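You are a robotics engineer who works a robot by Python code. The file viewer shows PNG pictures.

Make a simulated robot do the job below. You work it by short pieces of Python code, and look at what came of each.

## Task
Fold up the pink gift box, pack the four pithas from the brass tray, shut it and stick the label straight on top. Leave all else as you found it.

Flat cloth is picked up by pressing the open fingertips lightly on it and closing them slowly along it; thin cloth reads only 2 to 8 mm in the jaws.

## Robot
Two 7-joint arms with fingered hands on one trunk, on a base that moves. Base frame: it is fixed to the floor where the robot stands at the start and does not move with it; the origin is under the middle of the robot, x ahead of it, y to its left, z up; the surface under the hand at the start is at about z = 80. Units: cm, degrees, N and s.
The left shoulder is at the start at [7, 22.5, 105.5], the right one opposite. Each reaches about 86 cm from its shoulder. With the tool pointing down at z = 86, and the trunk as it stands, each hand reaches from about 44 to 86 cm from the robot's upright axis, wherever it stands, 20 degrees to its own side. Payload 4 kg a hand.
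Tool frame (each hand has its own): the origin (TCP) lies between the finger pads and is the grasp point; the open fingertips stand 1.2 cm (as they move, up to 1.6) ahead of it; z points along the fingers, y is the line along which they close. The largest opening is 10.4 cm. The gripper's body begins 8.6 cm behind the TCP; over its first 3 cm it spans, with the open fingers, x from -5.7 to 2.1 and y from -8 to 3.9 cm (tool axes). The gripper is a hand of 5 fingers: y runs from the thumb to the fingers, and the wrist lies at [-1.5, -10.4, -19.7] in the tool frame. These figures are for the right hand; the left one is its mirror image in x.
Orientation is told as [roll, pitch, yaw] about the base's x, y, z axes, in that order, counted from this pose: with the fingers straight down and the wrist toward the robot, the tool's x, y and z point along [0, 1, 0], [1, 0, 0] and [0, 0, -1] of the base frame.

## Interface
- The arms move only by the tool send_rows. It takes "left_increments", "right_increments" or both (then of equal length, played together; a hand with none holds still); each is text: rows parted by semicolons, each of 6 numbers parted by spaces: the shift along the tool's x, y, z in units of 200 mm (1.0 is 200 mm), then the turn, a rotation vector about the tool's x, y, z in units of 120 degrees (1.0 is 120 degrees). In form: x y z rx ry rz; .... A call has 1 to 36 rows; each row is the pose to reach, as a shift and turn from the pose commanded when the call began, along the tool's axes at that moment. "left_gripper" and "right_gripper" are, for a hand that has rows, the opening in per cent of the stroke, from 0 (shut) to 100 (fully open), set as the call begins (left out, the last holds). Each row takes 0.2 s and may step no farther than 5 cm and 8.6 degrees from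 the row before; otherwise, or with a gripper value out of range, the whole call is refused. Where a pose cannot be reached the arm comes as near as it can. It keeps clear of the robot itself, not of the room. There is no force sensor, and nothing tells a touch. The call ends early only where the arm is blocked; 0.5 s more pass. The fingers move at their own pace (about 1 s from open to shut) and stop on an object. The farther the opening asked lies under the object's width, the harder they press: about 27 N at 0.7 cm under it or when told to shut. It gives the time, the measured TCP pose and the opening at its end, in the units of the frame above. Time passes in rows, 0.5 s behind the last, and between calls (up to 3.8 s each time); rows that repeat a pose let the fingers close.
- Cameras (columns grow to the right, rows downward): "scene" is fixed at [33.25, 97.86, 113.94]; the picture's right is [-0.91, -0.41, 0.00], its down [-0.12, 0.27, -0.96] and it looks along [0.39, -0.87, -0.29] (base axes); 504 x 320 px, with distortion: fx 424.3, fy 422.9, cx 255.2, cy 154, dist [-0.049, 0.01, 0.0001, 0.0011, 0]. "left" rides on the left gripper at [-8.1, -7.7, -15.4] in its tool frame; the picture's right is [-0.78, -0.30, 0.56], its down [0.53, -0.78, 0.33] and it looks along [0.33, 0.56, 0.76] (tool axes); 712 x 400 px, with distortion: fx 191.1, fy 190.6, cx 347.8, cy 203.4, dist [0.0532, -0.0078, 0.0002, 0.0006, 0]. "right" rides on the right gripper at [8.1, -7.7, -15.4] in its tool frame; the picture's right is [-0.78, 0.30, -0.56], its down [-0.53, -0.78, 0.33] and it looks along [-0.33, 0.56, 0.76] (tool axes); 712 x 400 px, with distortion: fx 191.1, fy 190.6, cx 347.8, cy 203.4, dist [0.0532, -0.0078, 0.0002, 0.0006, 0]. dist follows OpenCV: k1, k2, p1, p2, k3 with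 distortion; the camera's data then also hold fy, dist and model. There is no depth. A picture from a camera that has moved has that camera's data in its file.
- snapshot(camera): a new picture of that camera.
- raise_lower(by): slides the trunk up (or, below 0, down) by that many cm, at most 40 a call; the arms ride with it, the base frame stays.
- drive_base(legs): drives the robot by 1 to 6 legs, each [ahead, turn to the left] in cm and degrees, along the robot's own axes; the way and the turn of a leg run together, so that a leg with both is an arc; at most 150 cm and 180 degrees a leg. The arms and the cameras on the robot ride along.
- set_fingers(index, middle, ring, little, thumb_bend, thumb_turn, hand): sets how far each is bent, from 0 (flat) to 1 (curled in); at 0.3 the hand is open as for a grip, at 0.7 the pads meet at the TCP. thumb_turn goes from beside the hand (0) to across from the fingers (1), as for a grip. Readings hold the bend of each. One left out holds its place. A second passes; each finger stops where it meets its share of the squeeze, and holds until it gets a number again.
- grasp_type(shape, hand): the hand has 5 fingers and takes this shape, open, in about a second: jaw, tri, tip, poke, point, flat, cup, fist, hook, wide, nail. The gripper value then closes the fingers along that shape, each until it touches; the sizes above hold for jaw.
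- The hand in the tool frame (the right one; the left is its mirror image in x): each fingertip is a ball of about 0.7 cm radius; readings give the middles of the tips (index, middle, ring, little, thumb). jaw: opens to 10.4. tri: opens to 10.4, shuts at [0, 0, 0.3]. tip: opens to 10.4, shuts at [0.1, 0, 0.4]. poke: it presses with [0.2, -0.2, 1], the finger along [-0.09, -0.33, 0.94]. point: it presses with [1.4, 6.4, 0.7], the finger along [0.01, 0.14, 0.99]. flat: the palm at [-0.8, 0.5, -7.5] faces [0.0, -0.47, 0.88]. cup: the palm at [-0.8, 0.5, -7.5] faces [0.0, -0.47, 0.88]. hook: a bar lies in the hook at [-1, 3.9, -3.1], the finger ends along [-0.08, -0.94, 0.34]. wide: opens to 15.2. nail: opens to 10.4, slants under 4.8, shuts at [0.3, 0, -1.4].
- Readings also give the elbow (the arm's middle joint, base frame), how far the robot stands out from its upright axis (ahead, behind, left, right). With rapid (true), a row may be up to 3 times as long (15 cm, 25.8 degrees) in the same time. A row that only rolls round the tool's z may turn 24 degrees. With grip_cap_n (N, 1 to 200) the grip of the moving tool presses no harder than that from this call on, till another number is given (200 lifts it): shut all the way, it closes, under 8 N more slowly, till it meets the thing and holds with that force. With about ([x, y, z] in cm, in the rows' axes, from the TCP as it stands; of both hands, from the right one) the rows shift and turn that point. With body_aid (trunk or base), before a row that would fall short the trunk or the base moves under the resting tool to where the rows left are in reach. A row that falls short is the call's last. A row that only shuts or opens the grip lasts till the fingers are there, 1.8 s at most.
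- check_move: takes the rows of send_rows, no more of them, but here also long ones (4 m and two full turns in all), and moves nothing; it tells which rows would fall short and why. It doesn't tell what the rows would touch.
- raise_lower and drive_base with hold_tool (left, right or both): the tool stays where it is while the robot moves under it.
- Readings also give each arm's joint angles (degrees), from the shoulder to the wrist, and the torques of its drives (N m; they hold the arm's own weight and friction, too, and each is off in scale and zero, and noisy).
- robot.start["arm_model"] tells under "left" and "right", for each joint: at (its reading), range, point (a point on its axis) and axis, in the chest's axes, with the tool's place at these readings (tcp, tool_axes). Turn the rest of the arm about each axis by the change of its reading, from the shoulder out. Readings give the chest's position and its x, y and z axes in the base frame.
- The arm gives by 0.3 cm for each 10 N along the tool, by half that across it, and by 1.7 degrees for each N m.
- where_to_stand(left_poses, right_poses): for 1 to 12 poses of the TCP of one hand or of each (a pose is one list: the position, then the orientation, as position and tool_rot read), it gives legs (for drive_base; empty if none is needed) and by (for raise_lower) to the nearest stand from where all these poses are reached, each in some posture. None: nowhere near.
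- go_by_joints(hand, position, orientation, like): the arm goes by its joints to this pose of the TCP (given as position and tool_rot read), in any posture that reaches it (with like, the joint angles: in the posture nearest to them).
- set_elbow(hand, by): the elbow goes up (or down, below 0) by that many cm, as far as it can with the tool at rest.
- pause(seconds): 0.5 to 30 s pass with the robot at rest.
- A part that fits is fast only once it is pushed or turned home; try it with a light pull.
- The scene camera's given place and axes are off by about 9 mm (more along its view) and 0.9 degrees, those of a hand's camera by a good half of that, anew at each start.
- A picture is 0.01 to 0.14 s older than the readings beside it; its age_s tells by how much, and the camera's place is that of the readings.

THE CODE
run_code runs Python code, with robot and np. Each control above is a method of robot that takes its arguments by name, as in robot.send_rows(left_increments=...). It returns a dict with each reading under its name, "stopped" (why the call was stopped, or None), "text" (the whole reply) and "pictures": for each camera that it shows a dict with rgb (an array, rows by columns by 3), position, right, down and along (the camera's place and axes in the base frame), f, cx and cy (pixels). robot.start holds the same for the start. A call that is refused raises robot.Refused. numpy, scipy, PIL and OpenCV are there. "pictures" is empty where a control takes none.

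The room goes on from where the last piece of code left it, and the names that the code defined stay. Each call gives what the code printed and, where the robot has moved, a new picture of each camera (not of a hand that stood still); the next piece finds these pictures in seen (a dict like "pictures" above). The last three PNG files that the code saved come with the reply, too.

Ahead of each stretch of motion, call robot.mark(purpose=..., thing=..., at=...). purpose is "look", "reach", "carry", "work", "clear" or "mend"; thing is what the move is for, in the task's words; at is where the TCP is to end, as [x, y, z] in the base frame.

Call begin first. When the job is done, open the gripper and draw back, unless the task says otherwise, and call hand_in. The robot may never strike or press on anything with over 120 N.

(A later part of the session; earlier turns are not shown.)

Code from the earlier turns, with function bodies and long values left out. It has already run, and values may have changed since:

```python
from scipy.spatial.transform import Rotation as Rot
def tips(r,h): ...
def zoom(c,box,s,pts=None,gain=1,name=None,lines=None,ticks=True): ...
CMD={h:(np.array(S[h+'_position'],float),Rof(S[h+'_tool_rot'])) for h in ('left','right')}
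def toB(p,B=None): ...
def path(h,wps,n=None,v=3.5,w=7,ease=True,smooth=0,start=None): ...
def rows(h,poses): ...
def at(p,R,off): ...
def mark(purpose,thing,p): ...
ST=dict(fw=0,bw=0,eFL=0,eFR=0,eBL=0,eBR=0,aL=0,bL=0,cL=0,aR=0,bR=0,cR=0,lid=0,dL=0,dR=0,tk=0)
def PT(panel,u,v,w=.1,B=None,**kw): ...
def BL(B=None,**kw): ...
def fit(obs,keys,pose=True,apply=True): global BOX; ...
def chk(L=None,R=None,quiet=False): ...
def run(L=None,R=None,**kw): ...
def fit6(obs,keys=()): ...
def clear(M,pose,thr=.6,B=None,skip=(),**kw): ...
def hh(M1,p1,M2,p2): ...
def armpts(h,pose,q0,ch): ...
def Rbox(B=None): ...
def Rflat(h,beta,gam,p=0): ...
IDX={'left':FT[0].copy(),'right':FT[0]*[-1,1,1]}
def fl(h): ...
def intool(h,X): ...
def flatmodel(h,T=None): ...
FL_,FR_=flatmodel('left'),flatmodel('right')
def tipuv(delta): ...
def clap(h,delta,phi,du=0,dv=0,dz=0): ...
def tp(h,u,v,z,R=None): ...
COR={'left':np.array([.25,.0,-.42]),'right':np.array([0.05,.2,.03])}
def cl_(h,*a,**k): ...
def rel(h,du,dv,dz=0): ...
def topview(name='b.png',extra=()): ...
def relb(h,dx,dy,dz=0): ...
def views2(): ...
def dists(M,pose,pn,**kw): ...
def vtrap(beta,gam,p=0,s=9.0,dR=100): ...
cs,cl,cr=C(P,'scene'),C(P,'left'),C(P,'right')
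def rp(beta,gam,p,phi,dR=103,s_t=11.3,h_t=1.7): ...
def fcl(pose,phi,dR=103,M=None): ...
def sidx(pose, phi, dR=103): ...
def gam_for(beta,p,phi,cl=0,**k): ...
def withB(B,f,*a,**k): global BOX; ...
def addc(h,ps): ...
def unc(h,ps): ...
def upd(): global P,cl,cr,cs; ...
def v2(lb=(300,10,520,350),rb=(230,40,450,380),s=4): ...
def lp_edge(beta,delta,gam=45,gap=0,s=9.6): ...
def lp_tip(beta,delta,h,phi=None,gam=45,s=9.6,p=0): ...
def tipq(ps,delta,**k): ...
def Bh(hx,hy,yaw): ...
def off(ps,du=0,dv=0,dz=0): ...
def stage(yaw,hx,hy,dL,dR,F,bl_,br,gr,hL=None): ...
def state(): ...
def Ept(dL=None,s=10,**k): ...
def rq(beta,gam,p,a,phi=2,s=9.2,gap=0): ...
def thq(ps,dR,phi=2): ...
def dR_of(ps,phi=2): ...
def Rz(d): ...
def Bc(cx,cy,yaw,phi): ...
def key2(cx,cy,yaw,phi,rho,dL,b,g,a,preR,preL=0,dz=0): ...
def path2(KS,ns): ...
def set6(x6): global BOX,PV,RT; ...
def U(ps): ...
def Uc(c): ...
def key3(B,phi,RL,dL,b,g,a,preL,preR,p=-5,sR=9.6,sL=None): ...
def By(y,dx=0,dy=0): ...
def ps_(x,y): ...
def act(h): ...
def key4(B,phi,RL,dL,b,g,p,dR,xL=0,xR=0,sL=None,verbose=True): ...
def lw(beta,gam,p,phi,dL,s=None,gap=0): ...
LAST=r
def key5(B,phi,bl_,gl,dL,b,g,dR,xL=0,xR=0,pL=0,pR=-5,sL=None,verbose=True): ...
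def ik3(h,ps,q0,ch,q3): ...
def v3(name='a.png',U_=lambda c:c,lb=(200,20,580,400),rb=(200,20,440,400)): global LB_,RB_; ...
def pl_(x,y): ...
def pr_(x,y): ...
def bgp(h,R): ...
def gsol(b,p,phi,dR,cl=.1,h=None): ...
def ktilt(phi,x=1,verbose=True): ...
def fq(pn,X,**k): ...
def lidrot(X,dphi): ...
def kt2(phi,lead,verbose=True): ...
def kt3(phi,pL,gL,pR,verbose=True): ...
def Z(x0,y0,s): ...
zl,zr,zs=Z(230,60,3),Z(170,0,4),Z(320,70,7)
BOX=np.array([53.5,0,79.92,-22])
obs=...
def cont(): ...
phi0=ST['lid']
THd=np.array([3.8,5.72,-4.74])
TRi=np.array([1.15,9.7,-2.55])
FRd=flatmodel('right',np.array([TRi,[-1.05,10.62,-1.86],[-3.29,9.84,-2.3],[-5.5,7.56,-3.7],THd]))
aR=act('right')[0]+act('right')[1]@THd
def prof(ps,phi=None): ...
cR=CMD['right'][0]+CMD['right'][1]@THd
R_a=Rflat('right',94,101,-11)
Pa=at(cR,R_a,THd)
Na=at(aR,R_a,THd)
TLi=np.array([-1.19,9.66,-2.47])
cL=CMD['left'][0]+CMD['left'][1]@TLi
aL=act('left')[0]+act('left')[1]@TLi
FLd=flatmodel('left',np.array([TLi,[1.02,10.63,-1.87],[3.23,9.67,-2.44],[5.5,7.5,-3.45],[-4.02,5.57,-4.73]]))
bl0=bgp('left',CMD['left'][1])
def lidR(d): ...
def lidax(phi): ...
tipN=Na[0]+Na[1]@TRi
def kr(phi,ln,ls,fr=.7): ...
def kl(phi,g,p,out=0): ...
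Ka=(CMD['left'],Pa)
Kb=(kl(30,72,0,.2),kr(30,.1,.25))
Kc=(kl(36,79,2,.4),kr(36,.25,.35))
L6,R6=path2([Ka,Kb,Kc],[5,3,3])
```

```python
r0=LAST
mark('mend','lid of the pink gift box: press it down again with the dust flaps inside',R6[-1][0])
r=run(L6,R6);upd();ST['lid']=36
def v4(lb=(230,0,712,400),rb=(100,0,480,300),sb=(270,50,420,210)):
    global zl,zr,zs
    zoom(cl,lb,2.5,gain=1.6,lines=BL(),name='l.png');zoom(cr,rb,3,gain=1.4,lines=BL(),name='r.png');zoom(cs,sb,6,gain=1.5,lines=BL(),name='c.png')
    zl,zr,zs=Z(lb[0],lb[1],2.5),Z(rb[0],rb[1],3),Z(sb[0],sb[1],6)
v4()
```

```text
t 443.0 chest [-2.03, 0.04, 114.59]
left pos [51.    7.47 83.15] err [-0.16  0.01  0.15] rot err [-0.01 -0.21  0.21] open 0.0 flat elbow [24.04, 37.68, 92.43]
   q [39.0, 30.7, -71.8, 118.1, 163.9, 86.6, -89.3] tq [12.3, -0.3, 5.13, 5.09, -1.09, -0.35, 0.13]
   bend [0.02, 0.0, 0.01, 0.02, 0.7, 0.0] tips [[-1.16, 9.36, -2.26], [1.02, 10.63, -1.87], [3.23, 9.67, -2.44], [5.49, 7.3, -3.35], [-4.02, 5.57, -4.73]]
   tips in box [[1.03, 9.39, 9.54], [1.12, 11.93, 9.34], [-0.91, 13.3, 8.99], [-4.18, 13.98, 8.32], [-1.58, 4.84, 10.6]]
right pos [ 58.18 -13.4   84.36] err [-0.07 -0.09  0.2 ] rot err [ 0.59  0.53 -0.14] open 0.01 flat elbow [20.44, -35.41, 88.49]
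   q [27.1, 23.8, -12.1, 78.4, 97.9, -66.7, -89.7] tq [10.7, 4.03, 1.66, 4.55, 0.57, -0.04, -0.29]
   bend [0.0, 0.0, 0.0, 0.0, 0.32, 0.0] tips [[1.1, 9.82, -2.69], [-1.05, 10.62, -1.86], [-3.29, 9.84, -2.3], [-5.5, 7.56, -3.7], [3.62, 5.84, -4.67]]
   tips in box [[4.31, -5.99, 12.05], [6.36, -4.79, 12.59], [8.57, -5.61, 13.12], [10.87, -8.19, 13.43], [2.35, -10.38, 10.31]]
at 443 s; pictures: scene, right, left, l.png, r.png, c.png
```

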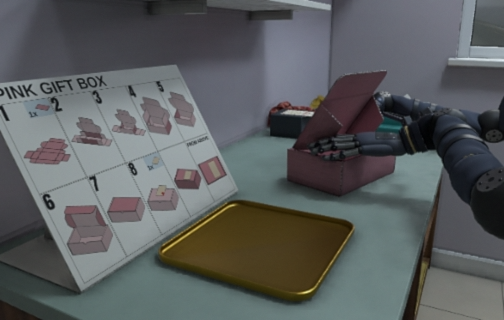

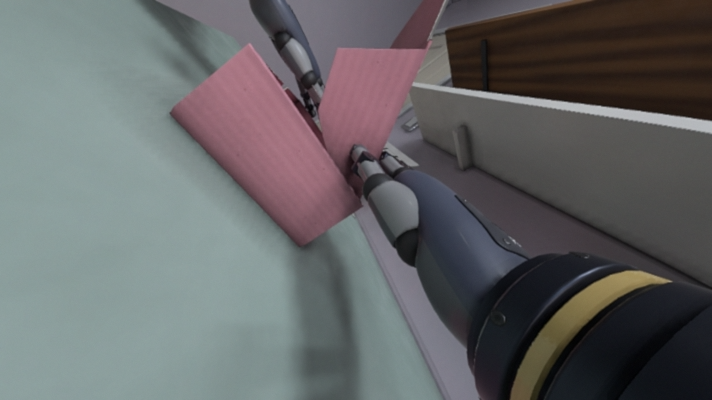

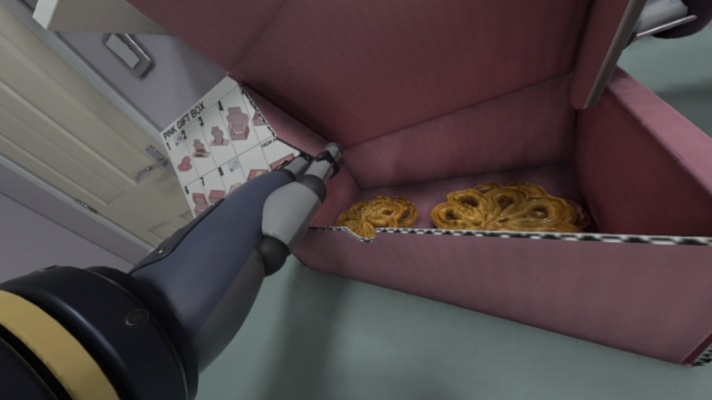

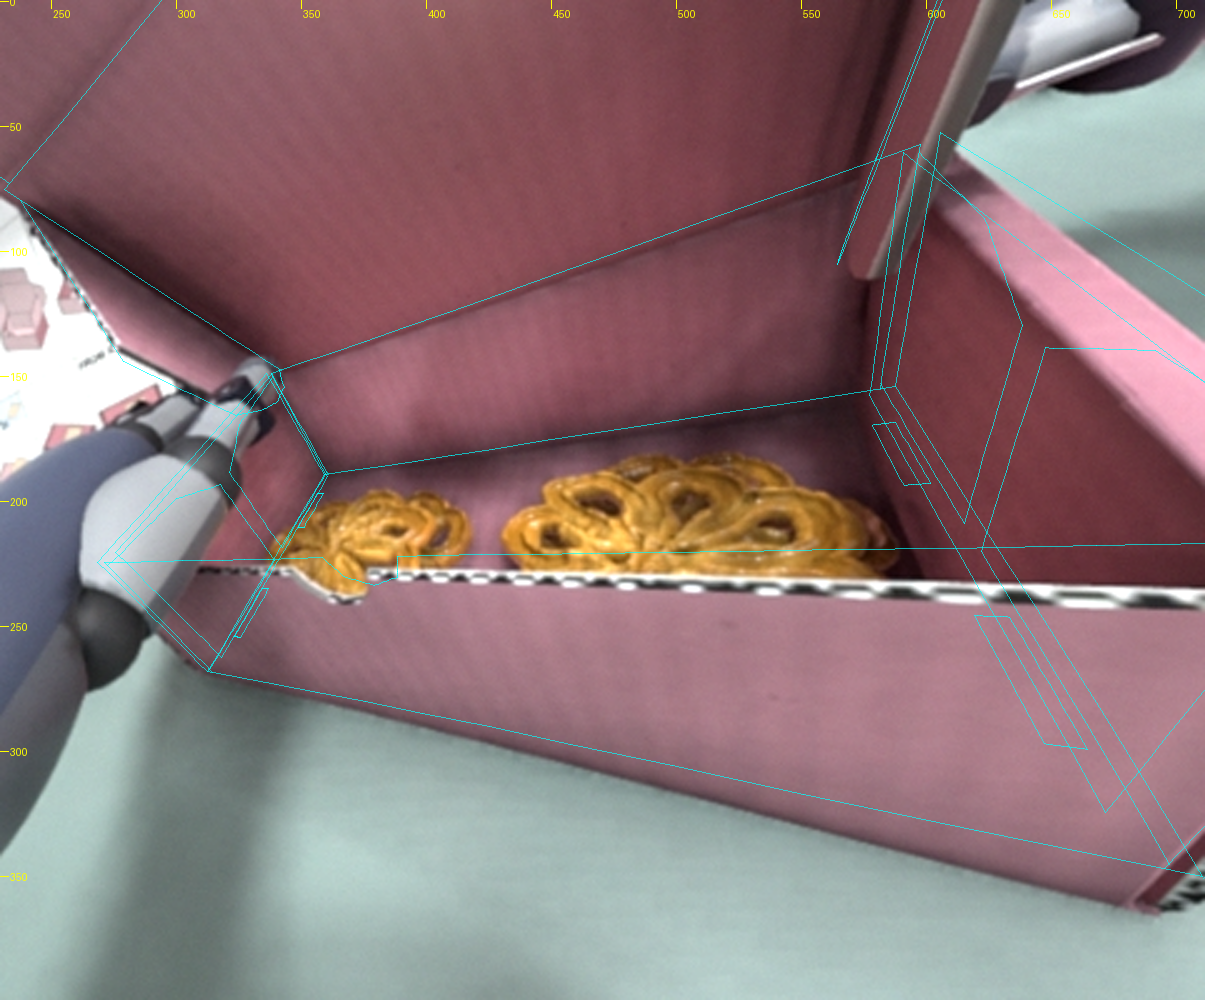

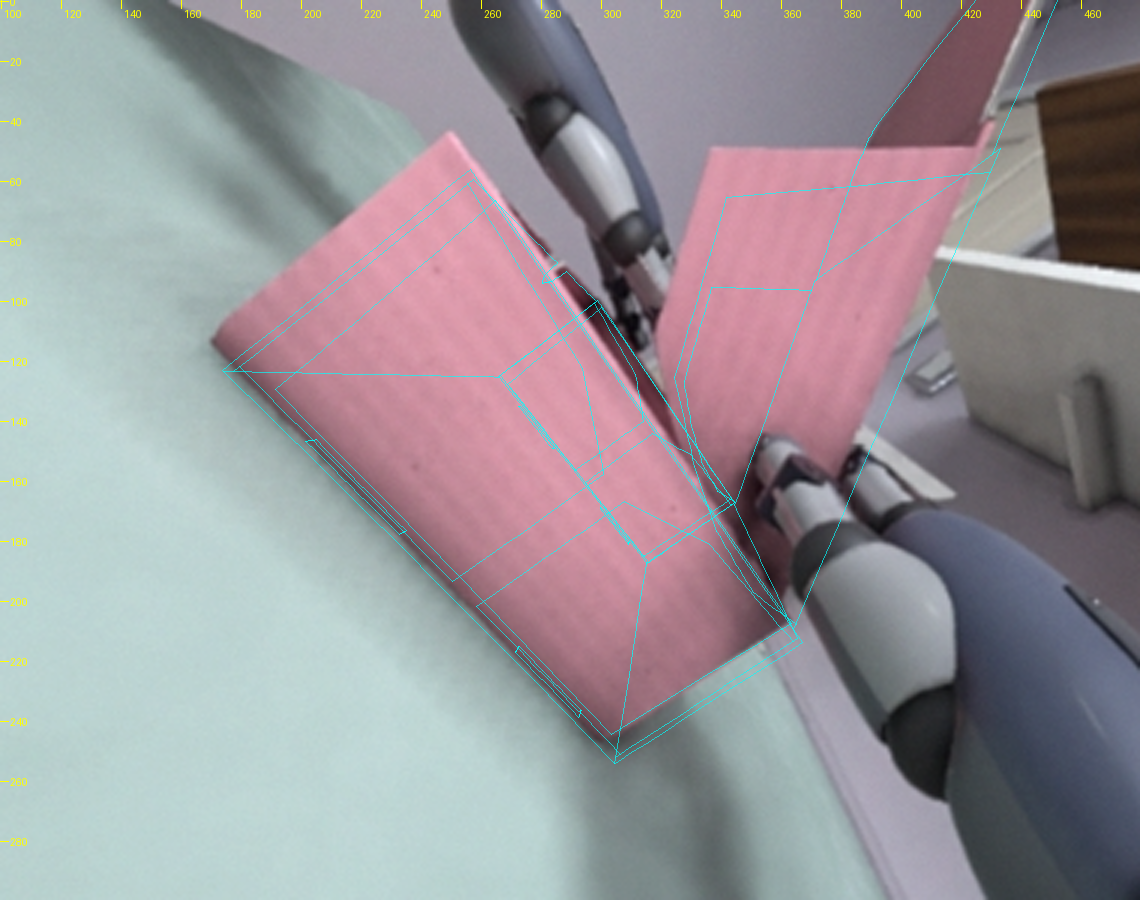

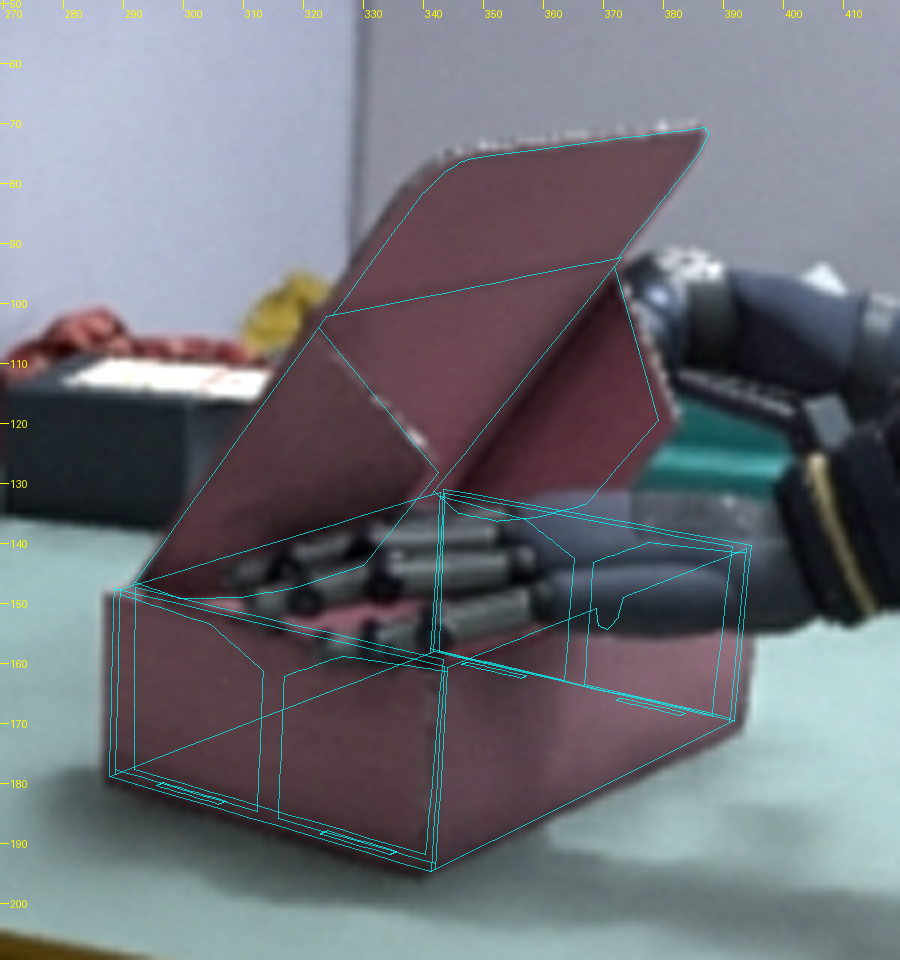

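```python
obs=[(cl,'lid',(14.74,10.55),zl(283,378)),(cl,'base',(-7.3,11.7,0),zl(190,665)),(cl,'base',(-7.3,-11.7,0),zl(1158,915)),(cl,'dL',(25.87,17.1),zl(118,348)),(cl,'base',(7.1,10.75,.15),zl(328,478)),(cl,'dR',(20.94,-17.1),zl(878,272)),
(cr,'base',(-7.3,-11.7,0),zr(212,340)),(cr,'base',(7.3,-11.7,0),zr(608,738)),(cr,'lid',(28.85,-10.7),zr(996,122)),(cr,'dR',(25.87,-17.1),zr(710,147)),
(cs,'base',(-7.3,11.7,0),zs(425,882)),(cs,'base',(7.3,11.7,0),zs(104,782)),(cs,'base',(-7.3,-11.7,0),zs(742,730)),(cs,'dL',(25.87,17.1),zs(430,455)),(cs,'dR',(25.87,-17.1),zs(680,420)),(cs,'owL',(7.25,19.17,0),zs(103,593))]
fit(obs,['lid','dR','dL']);state();cont()
def Rpl(h,beta,theta):
    # hand plane = horizontal plane tilted about v by theta (fingers down for theta>0), palm down
    return Rot.from_rotvec(Rbox()@np.array([0,1.,0])*np.radians(theta)).as_matrix()@Rflat(h,beta,90,0)
MID={'left':np.array([1.03,10.65,-1.9]),'right':np.array([-1.03,10.65,-1.9])}
def tkp(phi,tau,R,r=5.1,v=-3): return at(PT('tk',28.8+r,v,-.72,lid=phi,tk=tau),R,MID['left'])
ch=np.array(LAST['chest position'])
for be,ths in ((27,(52,35,18,15,15,15,15)),(40,(52,35,18,15,15,15,15)),(27,(52,40,30,25,25,25,25))):
  for dz in (0,8):
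    q=np.array([85,55,-120,128,140,30,-20.]);print(be,dz)
    for (phi,tau),th in zip(((50,0),(70,8),(88,12),(87.5,55),(75,82),(58,110),(66,105)),ths):
        ps=tkp(phi,tau,Rpl('left',be,th));q,e,J=armpts('left',ps,q,ch+[0,0,dz]);print('   ',phi,tau,np.round(q),round(e,1),np.round(J[5]),np.round(J[3]),{k:v for k,v in clear(FL_,ps,.5,lid=phi,tk=tau).items() if not k.startswith(('mid-','ring-'))})
```

```text
box [ 54.04   0.92  79.92 -20.03] {'lid': 34.8, 'dR': 101.1, 'dL': 126.7} res [3.7, 4.1, 1.5, 0.7, 0.7, 0.9, 1.8, 3.9, 2.7, 6.0, 0.5, 0.0, 0.3, 1.1, 0.3, 1.1]
{'lit2-fw-': 1.0, 'lit1-fw-': 1.1, 'lit-eFL-': 1.2, 'lit2-eFL-': 1.0, 'lit1-eFL-': 1.1, 'idx-dL-': -0.0, 'idx1-dL-': -0.1, 'idx2-dL-': 0.0, 'ring-owL-': 1.0, 'mid-owL+': 0.9, 'lit-owL-': 0.8, 'lit2-owL-': 0.9, 'lit1-owL-': 0.8, 'ring-topL-': 1.0, 'mid-topL-': 0.9, 'lit-topL-': 0.8, 'lit2-topL-': 0.9, 'lit1-topL-': 0.8, 'lit2-iwL+': 1.2, 'lit1-iwL+': 1.1, 'mid-iwL+': 1.0} [[1.22, 8.89, 9.54], [1.25, 11.44, 9.34], [-0.82, 12.75, 8.99], [-4.1, 13.34, 8.32], [-1.28, 4.28, 10.6]]
{'idx-lid-': -0.2, 'idx1-lid-': -0.0, 'th-lid+': 1.1, 'idx2-lid-': 0.1, 'idx1-dR+': 0.1, 'th-dR-': -0.2, 'idx2-dR-': 0.1} [[4.89, -6.4, 12.05], [6.91, -5.15, 12.59], [9.14, -5.91, 13.12], [11.5, -8.43, 13.43], [3.04, -10.84, 10.31]]
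L idx tip on flap [ 5.04  4.04 -0.84] on lid [ 5.04 -1.66  3.9 ] R thumb on flap [ 4.63  1.78 -0.54] R idx on lid [ 5.   -4.15 -0.55]
[-29.9  79.    2. ] [ 96.9 108.8 -10.4]
27 0
    50 0 [ 139.   32. -136.  115.  144.  -42.   11.] 0.0 [ 41.  16. 123.] [ 25.  39. 135.] {'lit-tk-': 0.2, 'idx-tk-': 0.4}
    70 8 [ 122.   50. -131.  137.   76.  -31.   54.] 0.0 [ 32.  19. 112.] [ 25.  47. 125.] {'lit-tk-': 0.4}
    88 12 [  82.   60. -118.  140.   15.  -36.   73.] 0.0 [ 26.  21. 101.] [ 23.  50. 111.] {}
    87.5 55 [  72.   58. -115.  134.    2.  -34.   77.] 0.0 [27. 21. 96.] [ 23.  49. 108.] {}
    75 82 [  78.   57. -115.  134.    9.  -34.   75.] 0.0 [29. 21. 98.] [ 24.  49. 110.] {}
    58 110 [  87.   54. -116.  133.   19.  -33.   73.] 0.0 [ 31.  20. 102.] [ 26.  48. 113.] {}
    66 105 [  83.   55. -115.  133.   14.  -33.   74.] 0.0 [ 30.  20. 100.] [ 25.  48. 111.] {}
27 8
    50 0 [ 133.   27. -144.  117.  143.  -28.    7.] 0.0 [ 41.  16. 123.] [ 28.  36. 142.] {'lit-tk-': 0.2, 'idx-tk-': 0.4}
    70 8 [  99.   52. -123.  134.   55.  -34.   58.] 0.0 [ 32.  19. 112.] [ 27.  47. 125.] {'lit-tk-': 0.4}
    88 12 [  62.   58. -110.  130.    2.  -32.   72.] 0.0 [ 26.  21. 101.] [ 22.  49. 113.] {}
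    87.5 55 [  53.   55. -105.  122.   -9.  -29.   76.] 0.0 [27. 21. 96.] [ 21.  48. 110.] {}
    75 82 [  58.   54. -107.  124.   -3.  -30.   75.] 0.0 [29. 21. 98.] [ 22.  48. 111.] {}
    58 110 [  67.   53. -108.  124.    7.  -30.   72.] 0.0 [ 31.  20. 102.] [ 25.  48. 114.] {}
    66 105 [  63.   53. -108.  123.    3.  -30.   73.] 0.0 [ 30.  20. 100.] [ 24.  48. 112.] {}
40 0
    50 0 [ 126.   42. -126.  109.  145.  -50.   -3.] 0.0 [ 45.  20. 120.] [ 26.  43. 129.] {'lit-tk-': -0.0}
    70 8 [ 126.   49. -142.  128.  124.  -19.   -4.] 0.0 [ 36.  23. 110.] [ 24.  47. 127.] {'lit-tk-': -0.0}
    88 12 [ 108.   52. -147.  131.  156.   10.  -65.] 0.0 [ 31.  25. 100.] [ 25.  48. 120.] {'lit-tk-': -0.1}
    87.5 55 [  95.   53. -139.  125.  148.   11.  -65.] 0.0 [32. 25. 95.] [ 26.  48. 115.] {'lit-tk-': -0.1}
    75 82 [ 100.   51. -140.  125.  152.   10.  -64.] 0.0 [33. 24. 97.] [ 27.  47. 117.] {'lit-tk-': -0.1}
    58 110 [ 107.   48. -141.  124.  156.    7.  -61.] 0.0 [ 36.  23. 101.] [ 27.  46. 120.] {'lit-tk-': -0.1}
    66 105 [ 103.   49. -140.  123.  154.    8.  -62.] 0.0 [35. 23. 99.] [ 27.  47. 118.] {'lit-fw+': -0.0, 'lit-tk-': -0.1}
40 8
    50 0 [ 118.   40. -132.  110.  142.  -40.   -8.] 0.0 [ 45.  20. 120.] [ 29.  43. 134.] {'lit-tk-': -0.0}
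    70 8 [ 115.   44. -147.  124.  120.   -7.   -8.] 0.0 [ 36.  23. 110.] [ 28.  44. 131.] {'lit-tk-': -0.0}
    88 12 [  94.   46. -147.  121.  125.   17.  -40.] 0.0 [ 31.  25. 100.] [ 29.  46. 123.] {'lit-tk-': -0.1}
    87.5 55 [  84.   45. -142.  113.  116.   19.  -36.] 0.0 [32. 25. 95.] [ 29.  45. 119.] {'lit-tk-': -0.1}
    75 82 [  89.   44. -142.  115.  119.   17.  -35.] 0.0 [33. 24. 97.] [ 29.  45. 120.] {'lit-tk-': -0.1}
    58 110 [  95.   43. -141.  115.  122.   13.  -34.] 0.0 [ 36.  23. 101.] [ 30.  44. 123.] {'lit-tk-': -0.1}
    66 105 [  91.   43. -141.  114.  120.   14.  -34.] 0.0 [35. 23. 99.] [ 30.  44. 121.] {'lit-fw+': -0.0, 'lit-tk-': -0.1}
27 0
    50 0 [ 139.   32. -136.  115.  144.  -42.   11.] 0.0 [ 41.  16. 123.] [ 25.  39. 135.] {'lit-tk-': 0.2, 'idx-tk-': 0.4}
    70 8 [ 138.   36. -147.  134.   99.  -16.   42.] 0.0 [ 33.  19. 114.] [ 25.  41. 134.] {}
    88 12 [ 103.   53. -129.  139.   41.  -33.   69.] 0.0 [ 29.  20. 105.] [ 26.  48. 118.] {}
    87.5 55 [  89.   53. -124.  134.   24.  -33.   74.] 0.0 [ 29.  20. 100.] [ 26.  48. 113.] {}
    75 82 [  95.   52. -125.  134.   30.  -32.   72.] 0.0 [ 31.  20. 102.] [ 27.  48. 115.] {}
    58 110 [ 103.   49. -126.  132.   41.  -30.   69.] 0.0 [ 33.  19. 105.] [ 28.  46. 119.] {}
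    66 105 [  99.   50. -125.  132.   36.  -30.   71.] 0.0 [ 32.  19. 103.] [ 27.  47. 117.] {}
27 8
    50 0 [ 133.   27. -144.  117.  143.  -28.    7.] 0.0 [ 41.  16. 123.] [ 28.  36. 142.] {'lit-tk-': 0.2, 'idx-tk-': 0.4}
    70 8 [ 108.   47. -130.  131.   67.  -30.   56.] 0.0 [ 33.  19. 114.] [ 28.  45. 129.] {}
    88 12 [  81.   53. -121.  131.   28.  -33.   68.] 0.0 [ 29.  20. 105.] [ 26.  48. 118.] {}
    87.5 55 [  69.   52. -115.  124.   13.  -30.   71.] 0.0 [ 29.  20. 100.] [ 25.  48. 114.] {}
    75 82 [  74.   51. -116.  125.   19.  -31.   70.] 0.0 [ 31.  20. 102.] [ 26.  47. 116.] {}
    58 110 [  82.   49. -118.  125.   29.  -30.   68.] 0.0 [ 33.  19. 105.] [ 27.  46. 119.] {}
    66 105 [  78.   50. -117.  124.   24.  -30.   68.] 0.0 [ 32.  19. 103.] [ 27.  46. 117.] {}
at 443 s; pictures: none, as the robot has not moved
```

```python
B0=BOX.copy();phi0=ST['lid']
THd=np.array([3.7,5.8,-4.7]);TRi=np.array([1.12,9.8,-2.65])
FRd=flatmodel('right',np.array([TRi,[-1.05,10.62,-1.86],[-3.29,9.84,-2.3],[-5.5,7.56,-3.7],THd]));FR_=FRd
R_a=CMD['right'][1];tipN=act('right')[0]+act('right')[1]@TRi;dR_=CMD['right'][0]+R_a@TRi-tipN;print(Rbox().T@dR_)
def kr(phi,ln=0,ls=0,fr=.5,extra=0):
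    sh,hh_=lidax(phi)
    R=Rot.from_rotvec(sh*np.radians(extra)).as_matrix()@lidR((phi-phi0)*fr)@R_a;x=lidrot(tipN,phi-phi0)
    N=at(x,R,TRi);print(phi,np.round(bgp('right',R)),prof(N,phi),np.round(toB(N[0]+R@THd),1),{k:v for k,v in clear(FRd,N,1.5,lid=phi).items() if 'lid' not in k and 'dR' not in k and 'iw' not in k})
    return (N[0]+dR_+hh_*ln-sh*ls,R)
Rk=[kr(42,.05,.05,extra=3),kr(50,.1,.05,extra=7)]
COR['left']=np.array([.18,0,-.25])
Lh=tkp(50,0,Rpl('left',27,55));Lh=(Lh[0]+np.array([0,0,2.5])+COR['left'],Lh[1])
W=[tp('left',-3.0,11.6,10.4,Rflat('left',-27,79,2)),tp('left',-7,17.5,13,Rflat('left',-10,82,8)),tp('left',-8,18,22,Rflat('left',15,88,25)),tp('left',-8.5,7,27.5,Rpl('left',27,48)),Lh]
L7=[CMD['left']]*2+path('left',W,v=3,w=7,smooth=.7);R7=path('right',Rk,n=6)
print(len(L7));chk(L7,R7)
for i,ps in enumerate(L7):
    ph=np.interp(i,[0,5],[35,50]);print(i,np.round(toB(ps[0]+ps[1]@IDX['left']),1),{k:v for k,v in clear(FL_,unc('left',ps),1.2,lid=ph,dL=88 if i>4 else 120).items() if 'eFL' not in k and 'iw' not in k and 'top' not in k})
```

```text
[-0.07  0.15 -0.28]
42 [100. 112.  -8.] ({'idx': -0.19, 'idx1': 0.1, 'idx2': 0.28, 'mid': 1.69, 'mid1': 2.02, 'palm': 3.06}, 'tip', -0.19, [5.0, -6.4, -0.5]) [  2.8 -11.   10. ] {'th-owR-': 1.3, 'th-topR-': 1.3}
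50 [103. 115.  -4.] ({'idx': -0.19, 'idx1': 0.26, 'idx2': 0.59, 'mid': 1.53, 'mid1': 2.05, 'palm': 3.19}, 'tip', -0.19, [5.0, -6.4, -0.5]) [  2.5 -11.2   9.7] {'th-eBR-': 1.4, 'th-owR-': 1.1, 'th-topR-': 1.1}
22
22 rows: left hand would fall short: row 6, 7, 8, 9, 10, 11, 12, 13, 14, 15, 16, 17, 18, 19, 20, 21, 22 (row 6: joint 5 at its end (1 is at the shoulder); short by 2.9 cm and 5.0 degrees; another posture of the arm reaches the last pose; with body_aid the robot looks for a place from which the rows are in reach)
0 [1.5 9.1 9.6] {'idx-dL-': -0.7, 'idx1-dL-': -0.9, 'mid1-dL-': 1.2, 'idx2-dL+': -0.7, 'mid2-dL-': 1.1, 'lit-owL-': 1.2, 'lit1-owL-': 1.2, 'ring-owL-': 1.0, 'mid-owL+': 1.1}
1 [1.5 9.1 9.6] {'idx-dL-': -0.8, 'idx1-dL+': -0.8, 'mid1-dL-': 1.0, 'idx2-dL+': -0.6, 'mid2-dL-': 0.8, 'lit-owL-': 1.2, 'lit1-owL-': 1.2, 'ring-owL-': 1.0, 'mid-owL+': 1.1}
2 [0.4 9.8 9.8] {'idx-dL-': -0.1, 'idx1-dL-': -0.4, 'idx2-dL-': -0.5}
3 [-1.9 11.2 10.1] {'th-dL+': 0.0}
4 [-3.5 12.8 10.6] {}
5 [-4.6 14.4 11.4] {}
6 [-5.7 16.  12.1] {}
7 [-6.6 17.4 13.1] {}
8 [-6.8 17.7 14.8] {}
9 [-6.9 17.8 16.8] {}
10 [-7.1 17.9 18.7] {}
11 [-7.5 18.  20.5] {}
12 [-7.8 17.  22.1] {}
13 [-7.8 14.8 23.4] {}
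14 [-7.9 12.4 24.6] {}
15 [-8.1  9.9 25.8] {}
16 [-8.3  7.3 26.8] {}
17 [-8.2  4.6 26.6] {}
18 [-8.1  1.7 25.9] {}
19 [-8.1 -1.2 25.2] {}
20 [-8.  -3.3 24.6] {}
21 [-8.  -4.4 24.4] {}
at 443 s; pictures: scene
```

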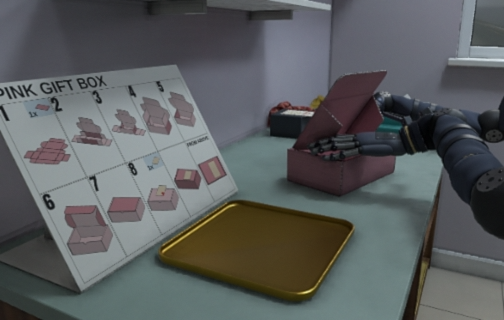

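```python
def tryW(W,v=3,w=7.5):
    L=[CMD['left']]*2+path('left',W,v=v,w=w,smooth=.7)
    if len(L)>36: print('too long',len(L));return L
    kw={'left_increments':rows('left',L)};t=robot.check_move(**kw)['text'].split('\n')[0];print(len(L),t[:60],'...',t[t.find('(row'):][:90]);return L
for p2,p3,b3,b4,p4 in ((-5,-5,15,35,10),(-8,-10,10,35,0),(-8,-10,20,40,20),(-8,-15,10,45,0),(-5,-5,25,45,25),(-5,-10,25,30,15)):
    W=[tp('left',-3.0,11.6,10.4,Rflat('left',-26,79,0)),tp('left',-7,17.5,13,Rflat('left',-10,80,p2)),tp('left',-8,18,22,Rflat('left',b3,85,p3)),tp('left',-8.5,10,28,Rflat('left',b4,95,p4)),Lh]
    print(p2,p3,b3,b4,p4,end=': ');tryW(W)
print(np.round(bgp('left',Lh[1])))
```

```text
-5 -5 15 35 10: 23 left hand would fall short: row 12, 13, 14, 15, 16, 17, 18,  ... (row 12: joint 3, 5 at its end (1 is at the shoulder); short by 2.0 cm and 6.0 degrees; an
-8 -10 10 35 0: 23 left hand would fall short: row 12, 13, 14, 15, 16, 17, 18,  ... (row 12: joint 5 at its end (1 is at the shoulder); short by 2.0 cm and 7.0 degrees; anoth
-8 -10 20 40 20: 24 every row is in reach ... h
-8 -15 10 45 0: 25 every row is in reach ... h
-5 -5 25 45 25: 25 every row is in reach ... h
-5 -10 25 30 15: 23 every row is in reach ... h
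[42. 57. 47.]
at 443 s; pictures: scene
```

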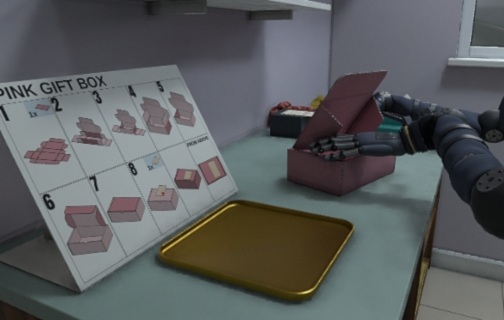

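```python
fold=[tkp(phi,tau,Rpl('left',27,th)) for (phi,tau),th in zip(((50,0),(60,4),(70,8),(80,10),(88,12),(87.5,55),(75,82),(58,110),(66,105)),(54,46,38,30,25,22,22,22,22))]
for p2,p3,b3,b4,p4 in ((-8,-10,20,40,20),(-5,-5,25,45,25),(-5,-10,25,30,15),(-5,-7,25,38,22)):
    W=[tp('left',-3.0,11.6,10.4,Rflat('left',-26,79,0)),tp('left',-7,17.5,13,Rflat('left',-10,80,p2)),tp('left',-8,18,22,Rflat('left',b3,80,p3)),tp('left',-8.5,10,28,Rflat('left',b4,75,p4)),Lh]
    L=[CMD['left']]*2+path('left',W,v=3,w=7.5,smooth=.7)
    t=robot.check_move(left_increments=rows('left',L+fold))['text'].split('\n')[0];print(len(L),t[:200])
L7=L
for i,ps in enumerate(L7):
    ph=np.interp(i,[0,5],[35,50]);c={k:v for k,v in clear(FL_,unc('left',ps),1.5,lid=ph,dL=88 if i>4 else 120).items() if 'eFL' not in k and 'iw' not in k and 'top' not in k}
    if c and i>2:print(i,np.round(toB(ps[0]+ps[1]@IDX['left']),1),c)
print(hh(FL_,L7[-1],FRd,R7[-1]))
```

```text
23 every row is in reach
24 every row is in reach
22 every row is in reach
23 every row is in reach
3 [-1.9 11.2 10.1] {'th-dL+': 0.1}
(14.8, np.str_('mid'), np.str_('idx'))
at 443 s; pictures: scene
```

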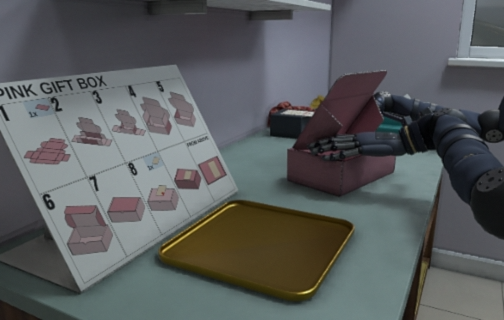

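```python
mark('reach','tuck of the pink gift box',L7[-1][0])
r=run(L7,R7);upd();ST.update(lid=49,dL=88,dR=90)
v4(lb=(150,20,600,400),sb=(270,40,420,210))
```

```text
t 448.3 chest [-2.01, 0.03, 114.43]
left pos [ 37.87   6.57 105.49] err [-0.29 -0.13  0.12] rot err [ 0.25 -0.4   0.12] open 0.0 flat elbow [30.9, 43.02, 116.8]
   q [94.2, 41.6, -74.8, 111.4, 108.6, -81.9, 38.5] tq [14.34, -0.33, 7.26, -0.44, -0.02, 0.61, 0.12]
   bend [0.0, 0.0, 0.01, 0.02, 0.7, 0.0] tips [[-1.15, 9.63, -2.46], [1.02, 10.63, -1.87], [3.23, 9.67, -2.44], [5.49, 7.3, -3.35], [-4.02, 5.57, -4.73]]
   tips in box [[-8.16, -4.55, 24.55], [-7.03, -3.13, 22.88], [-6.99, -0.65, 22.92], [-7.97, 2.5, 23.75], [-11.25, -5.03, 29.03]]
right pos [ 58.44 -13.81  84.45] err [-0.03 -0.2   0.03] rot err [-0.23  0.25 -0.13] open 0.01 flat elbow [21.76, -36.26, 89.65]
   q [30.1, 25.3, -15.1, 78.9, 94.5, -69.6, -94.1] tq [13.35, 4.6, 3.75, 4.91, 1.29, 0.56, -0.12]
   bend [0.0, 0.0, 0.0, 0.0, 0.32, 0.0] tips [[1.21, 9.87, -2.61], [-1.05, 10.62, -1.86], [-3.29, 9.84, -2.3], [-5.5, 7.56, -3.7], [4.11, 5.73, -4.72]]
   tips in box [[3.69, -6.33, 10.82], [5.61, -4.92, 11.58], [7.79, -5.42, 12.48], [10.27, -7.67, 13.38], [2.15, -11.33, 9.18]]
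at 448 s; pictures: scene, right, left, l.png, r.png, c.png
```

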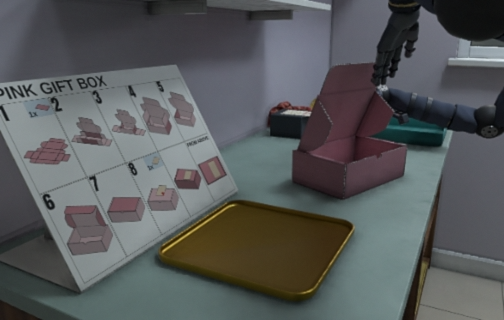

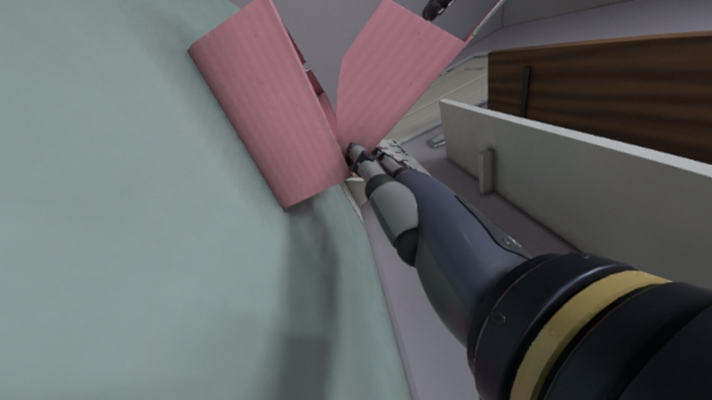

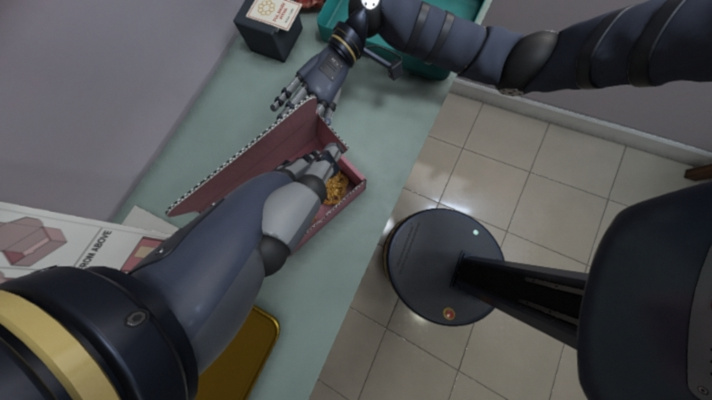

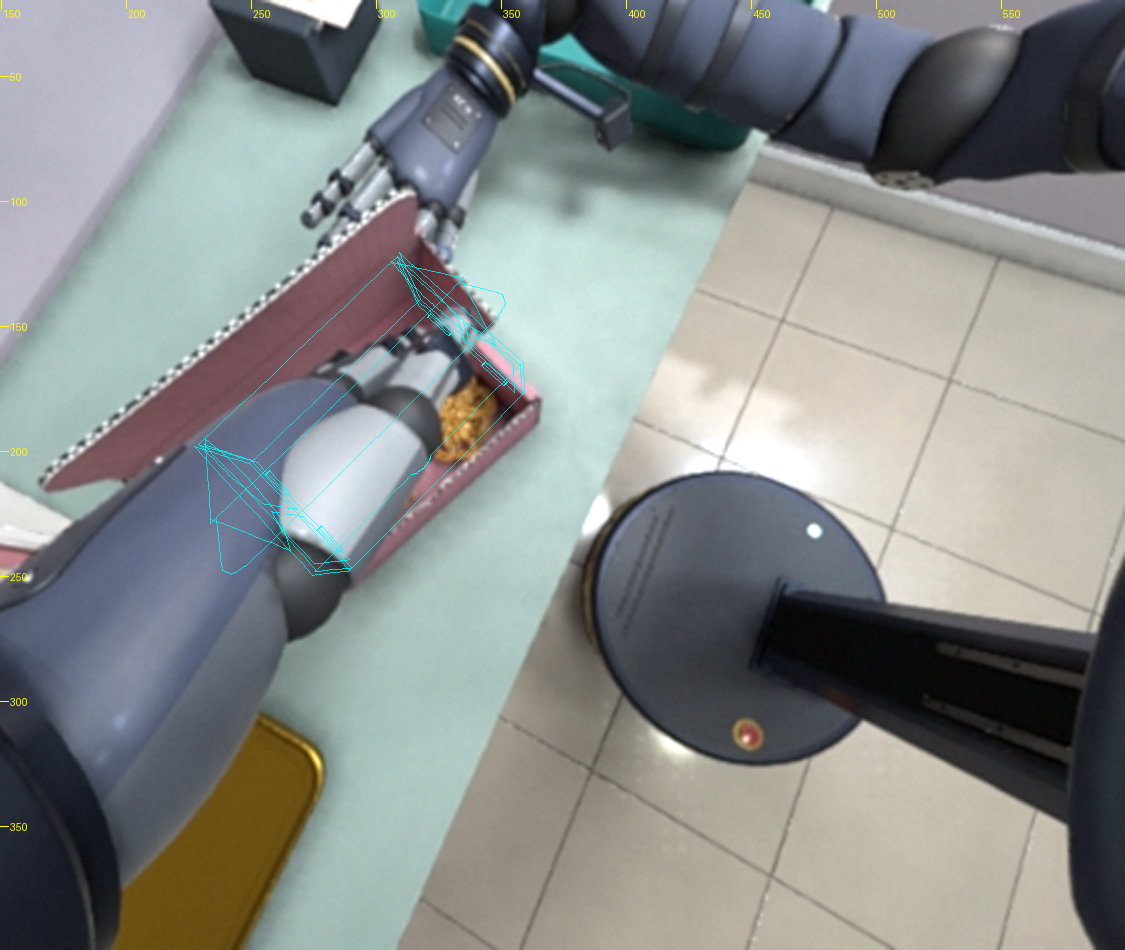

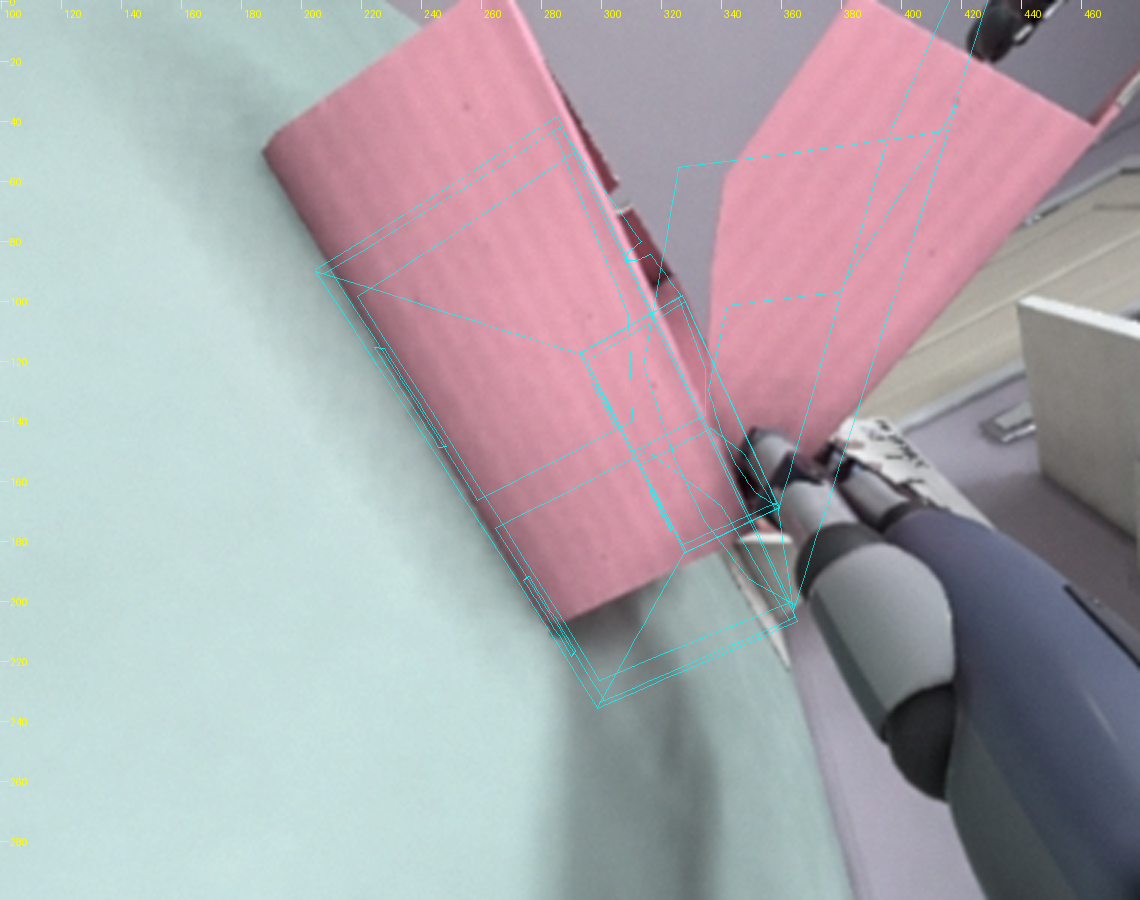

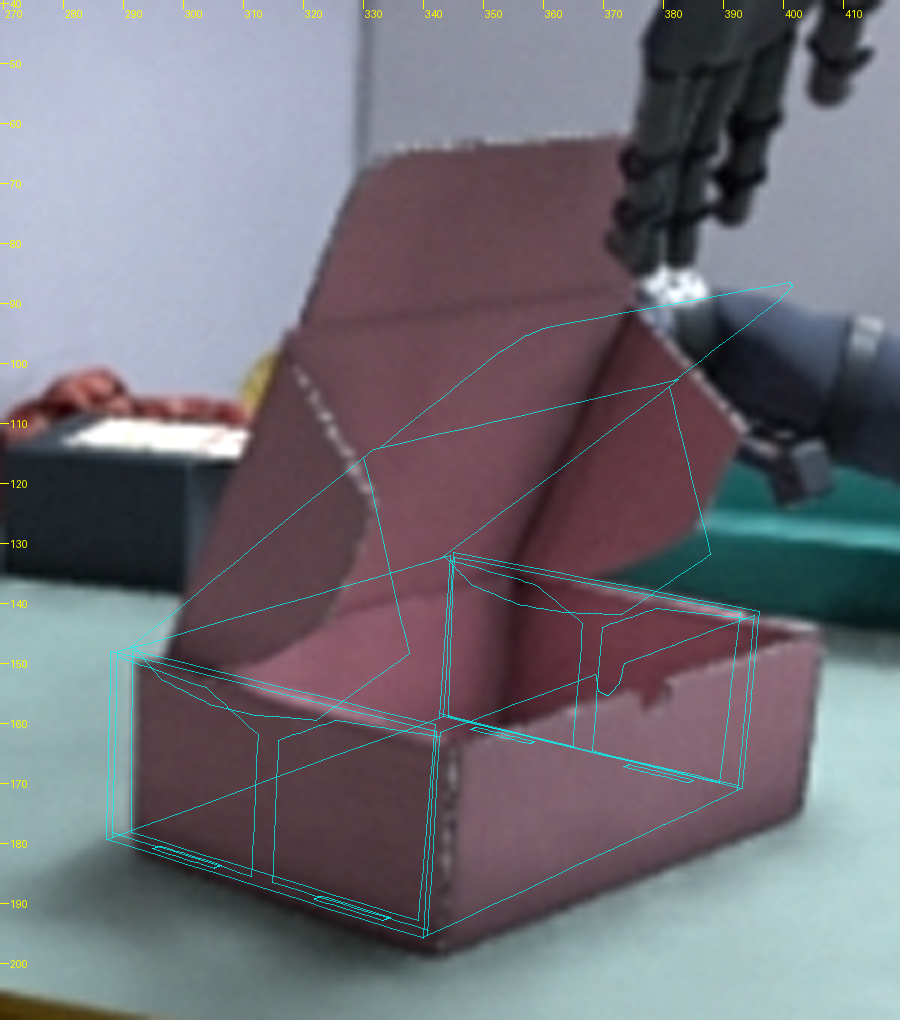

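```python
BOX=np.array([52,1.5,79.92,-25]);ST.update(lid=22,dL=85,dR=85)
obs=[(cs,'base',(-7.3,11.7,0),zs(440,958)),(cs,'base',(7.3,11.7,0),zs(133,842)),(cs,'base',(-7.3,-11.7,0),zs(803,815)),(cs,'owR',(-7.25,-19.17,0),zs(822,632)),(cs,'owL',(7.25,19.17,0),zs(135,655)),(cs,'lid',(28.85,10.7),zs(287,330)),(cs,'dL',(25.87,17.1),zs(375,495)),(cs,'dR',(25.87,-17.1),zs(745,432)),
(cr,'base',(-7.3,-11.7,0),zr(262,152)),(cr,'base',(7.3,-11.7,0),zr(556,626)),(cr,'dR',(20.94,-17.1),zr(726,178)),(cl,'owR',(-7.25,-19.17,0),zl(541,398)),(cl,'base',(-7.3,-11.7,0),zl(537,424))][:-1]
fit(obs,['lid','dR','dL']);state()
zoom(cs,(280,110,415,205),9,gain=1.7,lines=BL(),name='c.png');zoom(cs,(280,110,415,205),9,gain=1.9,name='b.png');zoom(cr,(290,40,400,200),7,gain=1.2,name='r.png')
```

```text
box [ 52.04   2.47  79.92 -24.43] {'lid': 23.1, 'dR': 72.9, 'dL': 85.0} res [1.0, 1.8, 0.3, 0.2, 1.0, 0.8, 1.7, 2.1, 0.3, 3.4, 1.3, 0.8]
{} [[-5.33, -5.75, 24.55], [-4.31, -4.24, 22.88], [-4.46, -1.77, 22.92], [-5.68, 1.29, 23.75], [-8.37, -6.46, 29.03]]
{'idx-lid-': -0.1, 'idx1-lid-': 0.3, 'th-lid+': 0.7, 'idx2-lid-': 0.8, 'th-eBR-': 0.9, 'idx1-dR-': 0.7, 'th-dR-': -0.0, 'idx2-dR-': 0.9, 'th-owR-': 0.7, 'th-topR-': 0.7, 'th-iwR+': 0.9} [[6.62, -6.62, 10.82], [8.42, -5.06, 11.58], [10.64, -5.39, 12.48], [13.28, -7.45, 13.38], [5.47, -11.72, 9.18]]
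at 448 s; pictures: c.png, b.png, r.png
```

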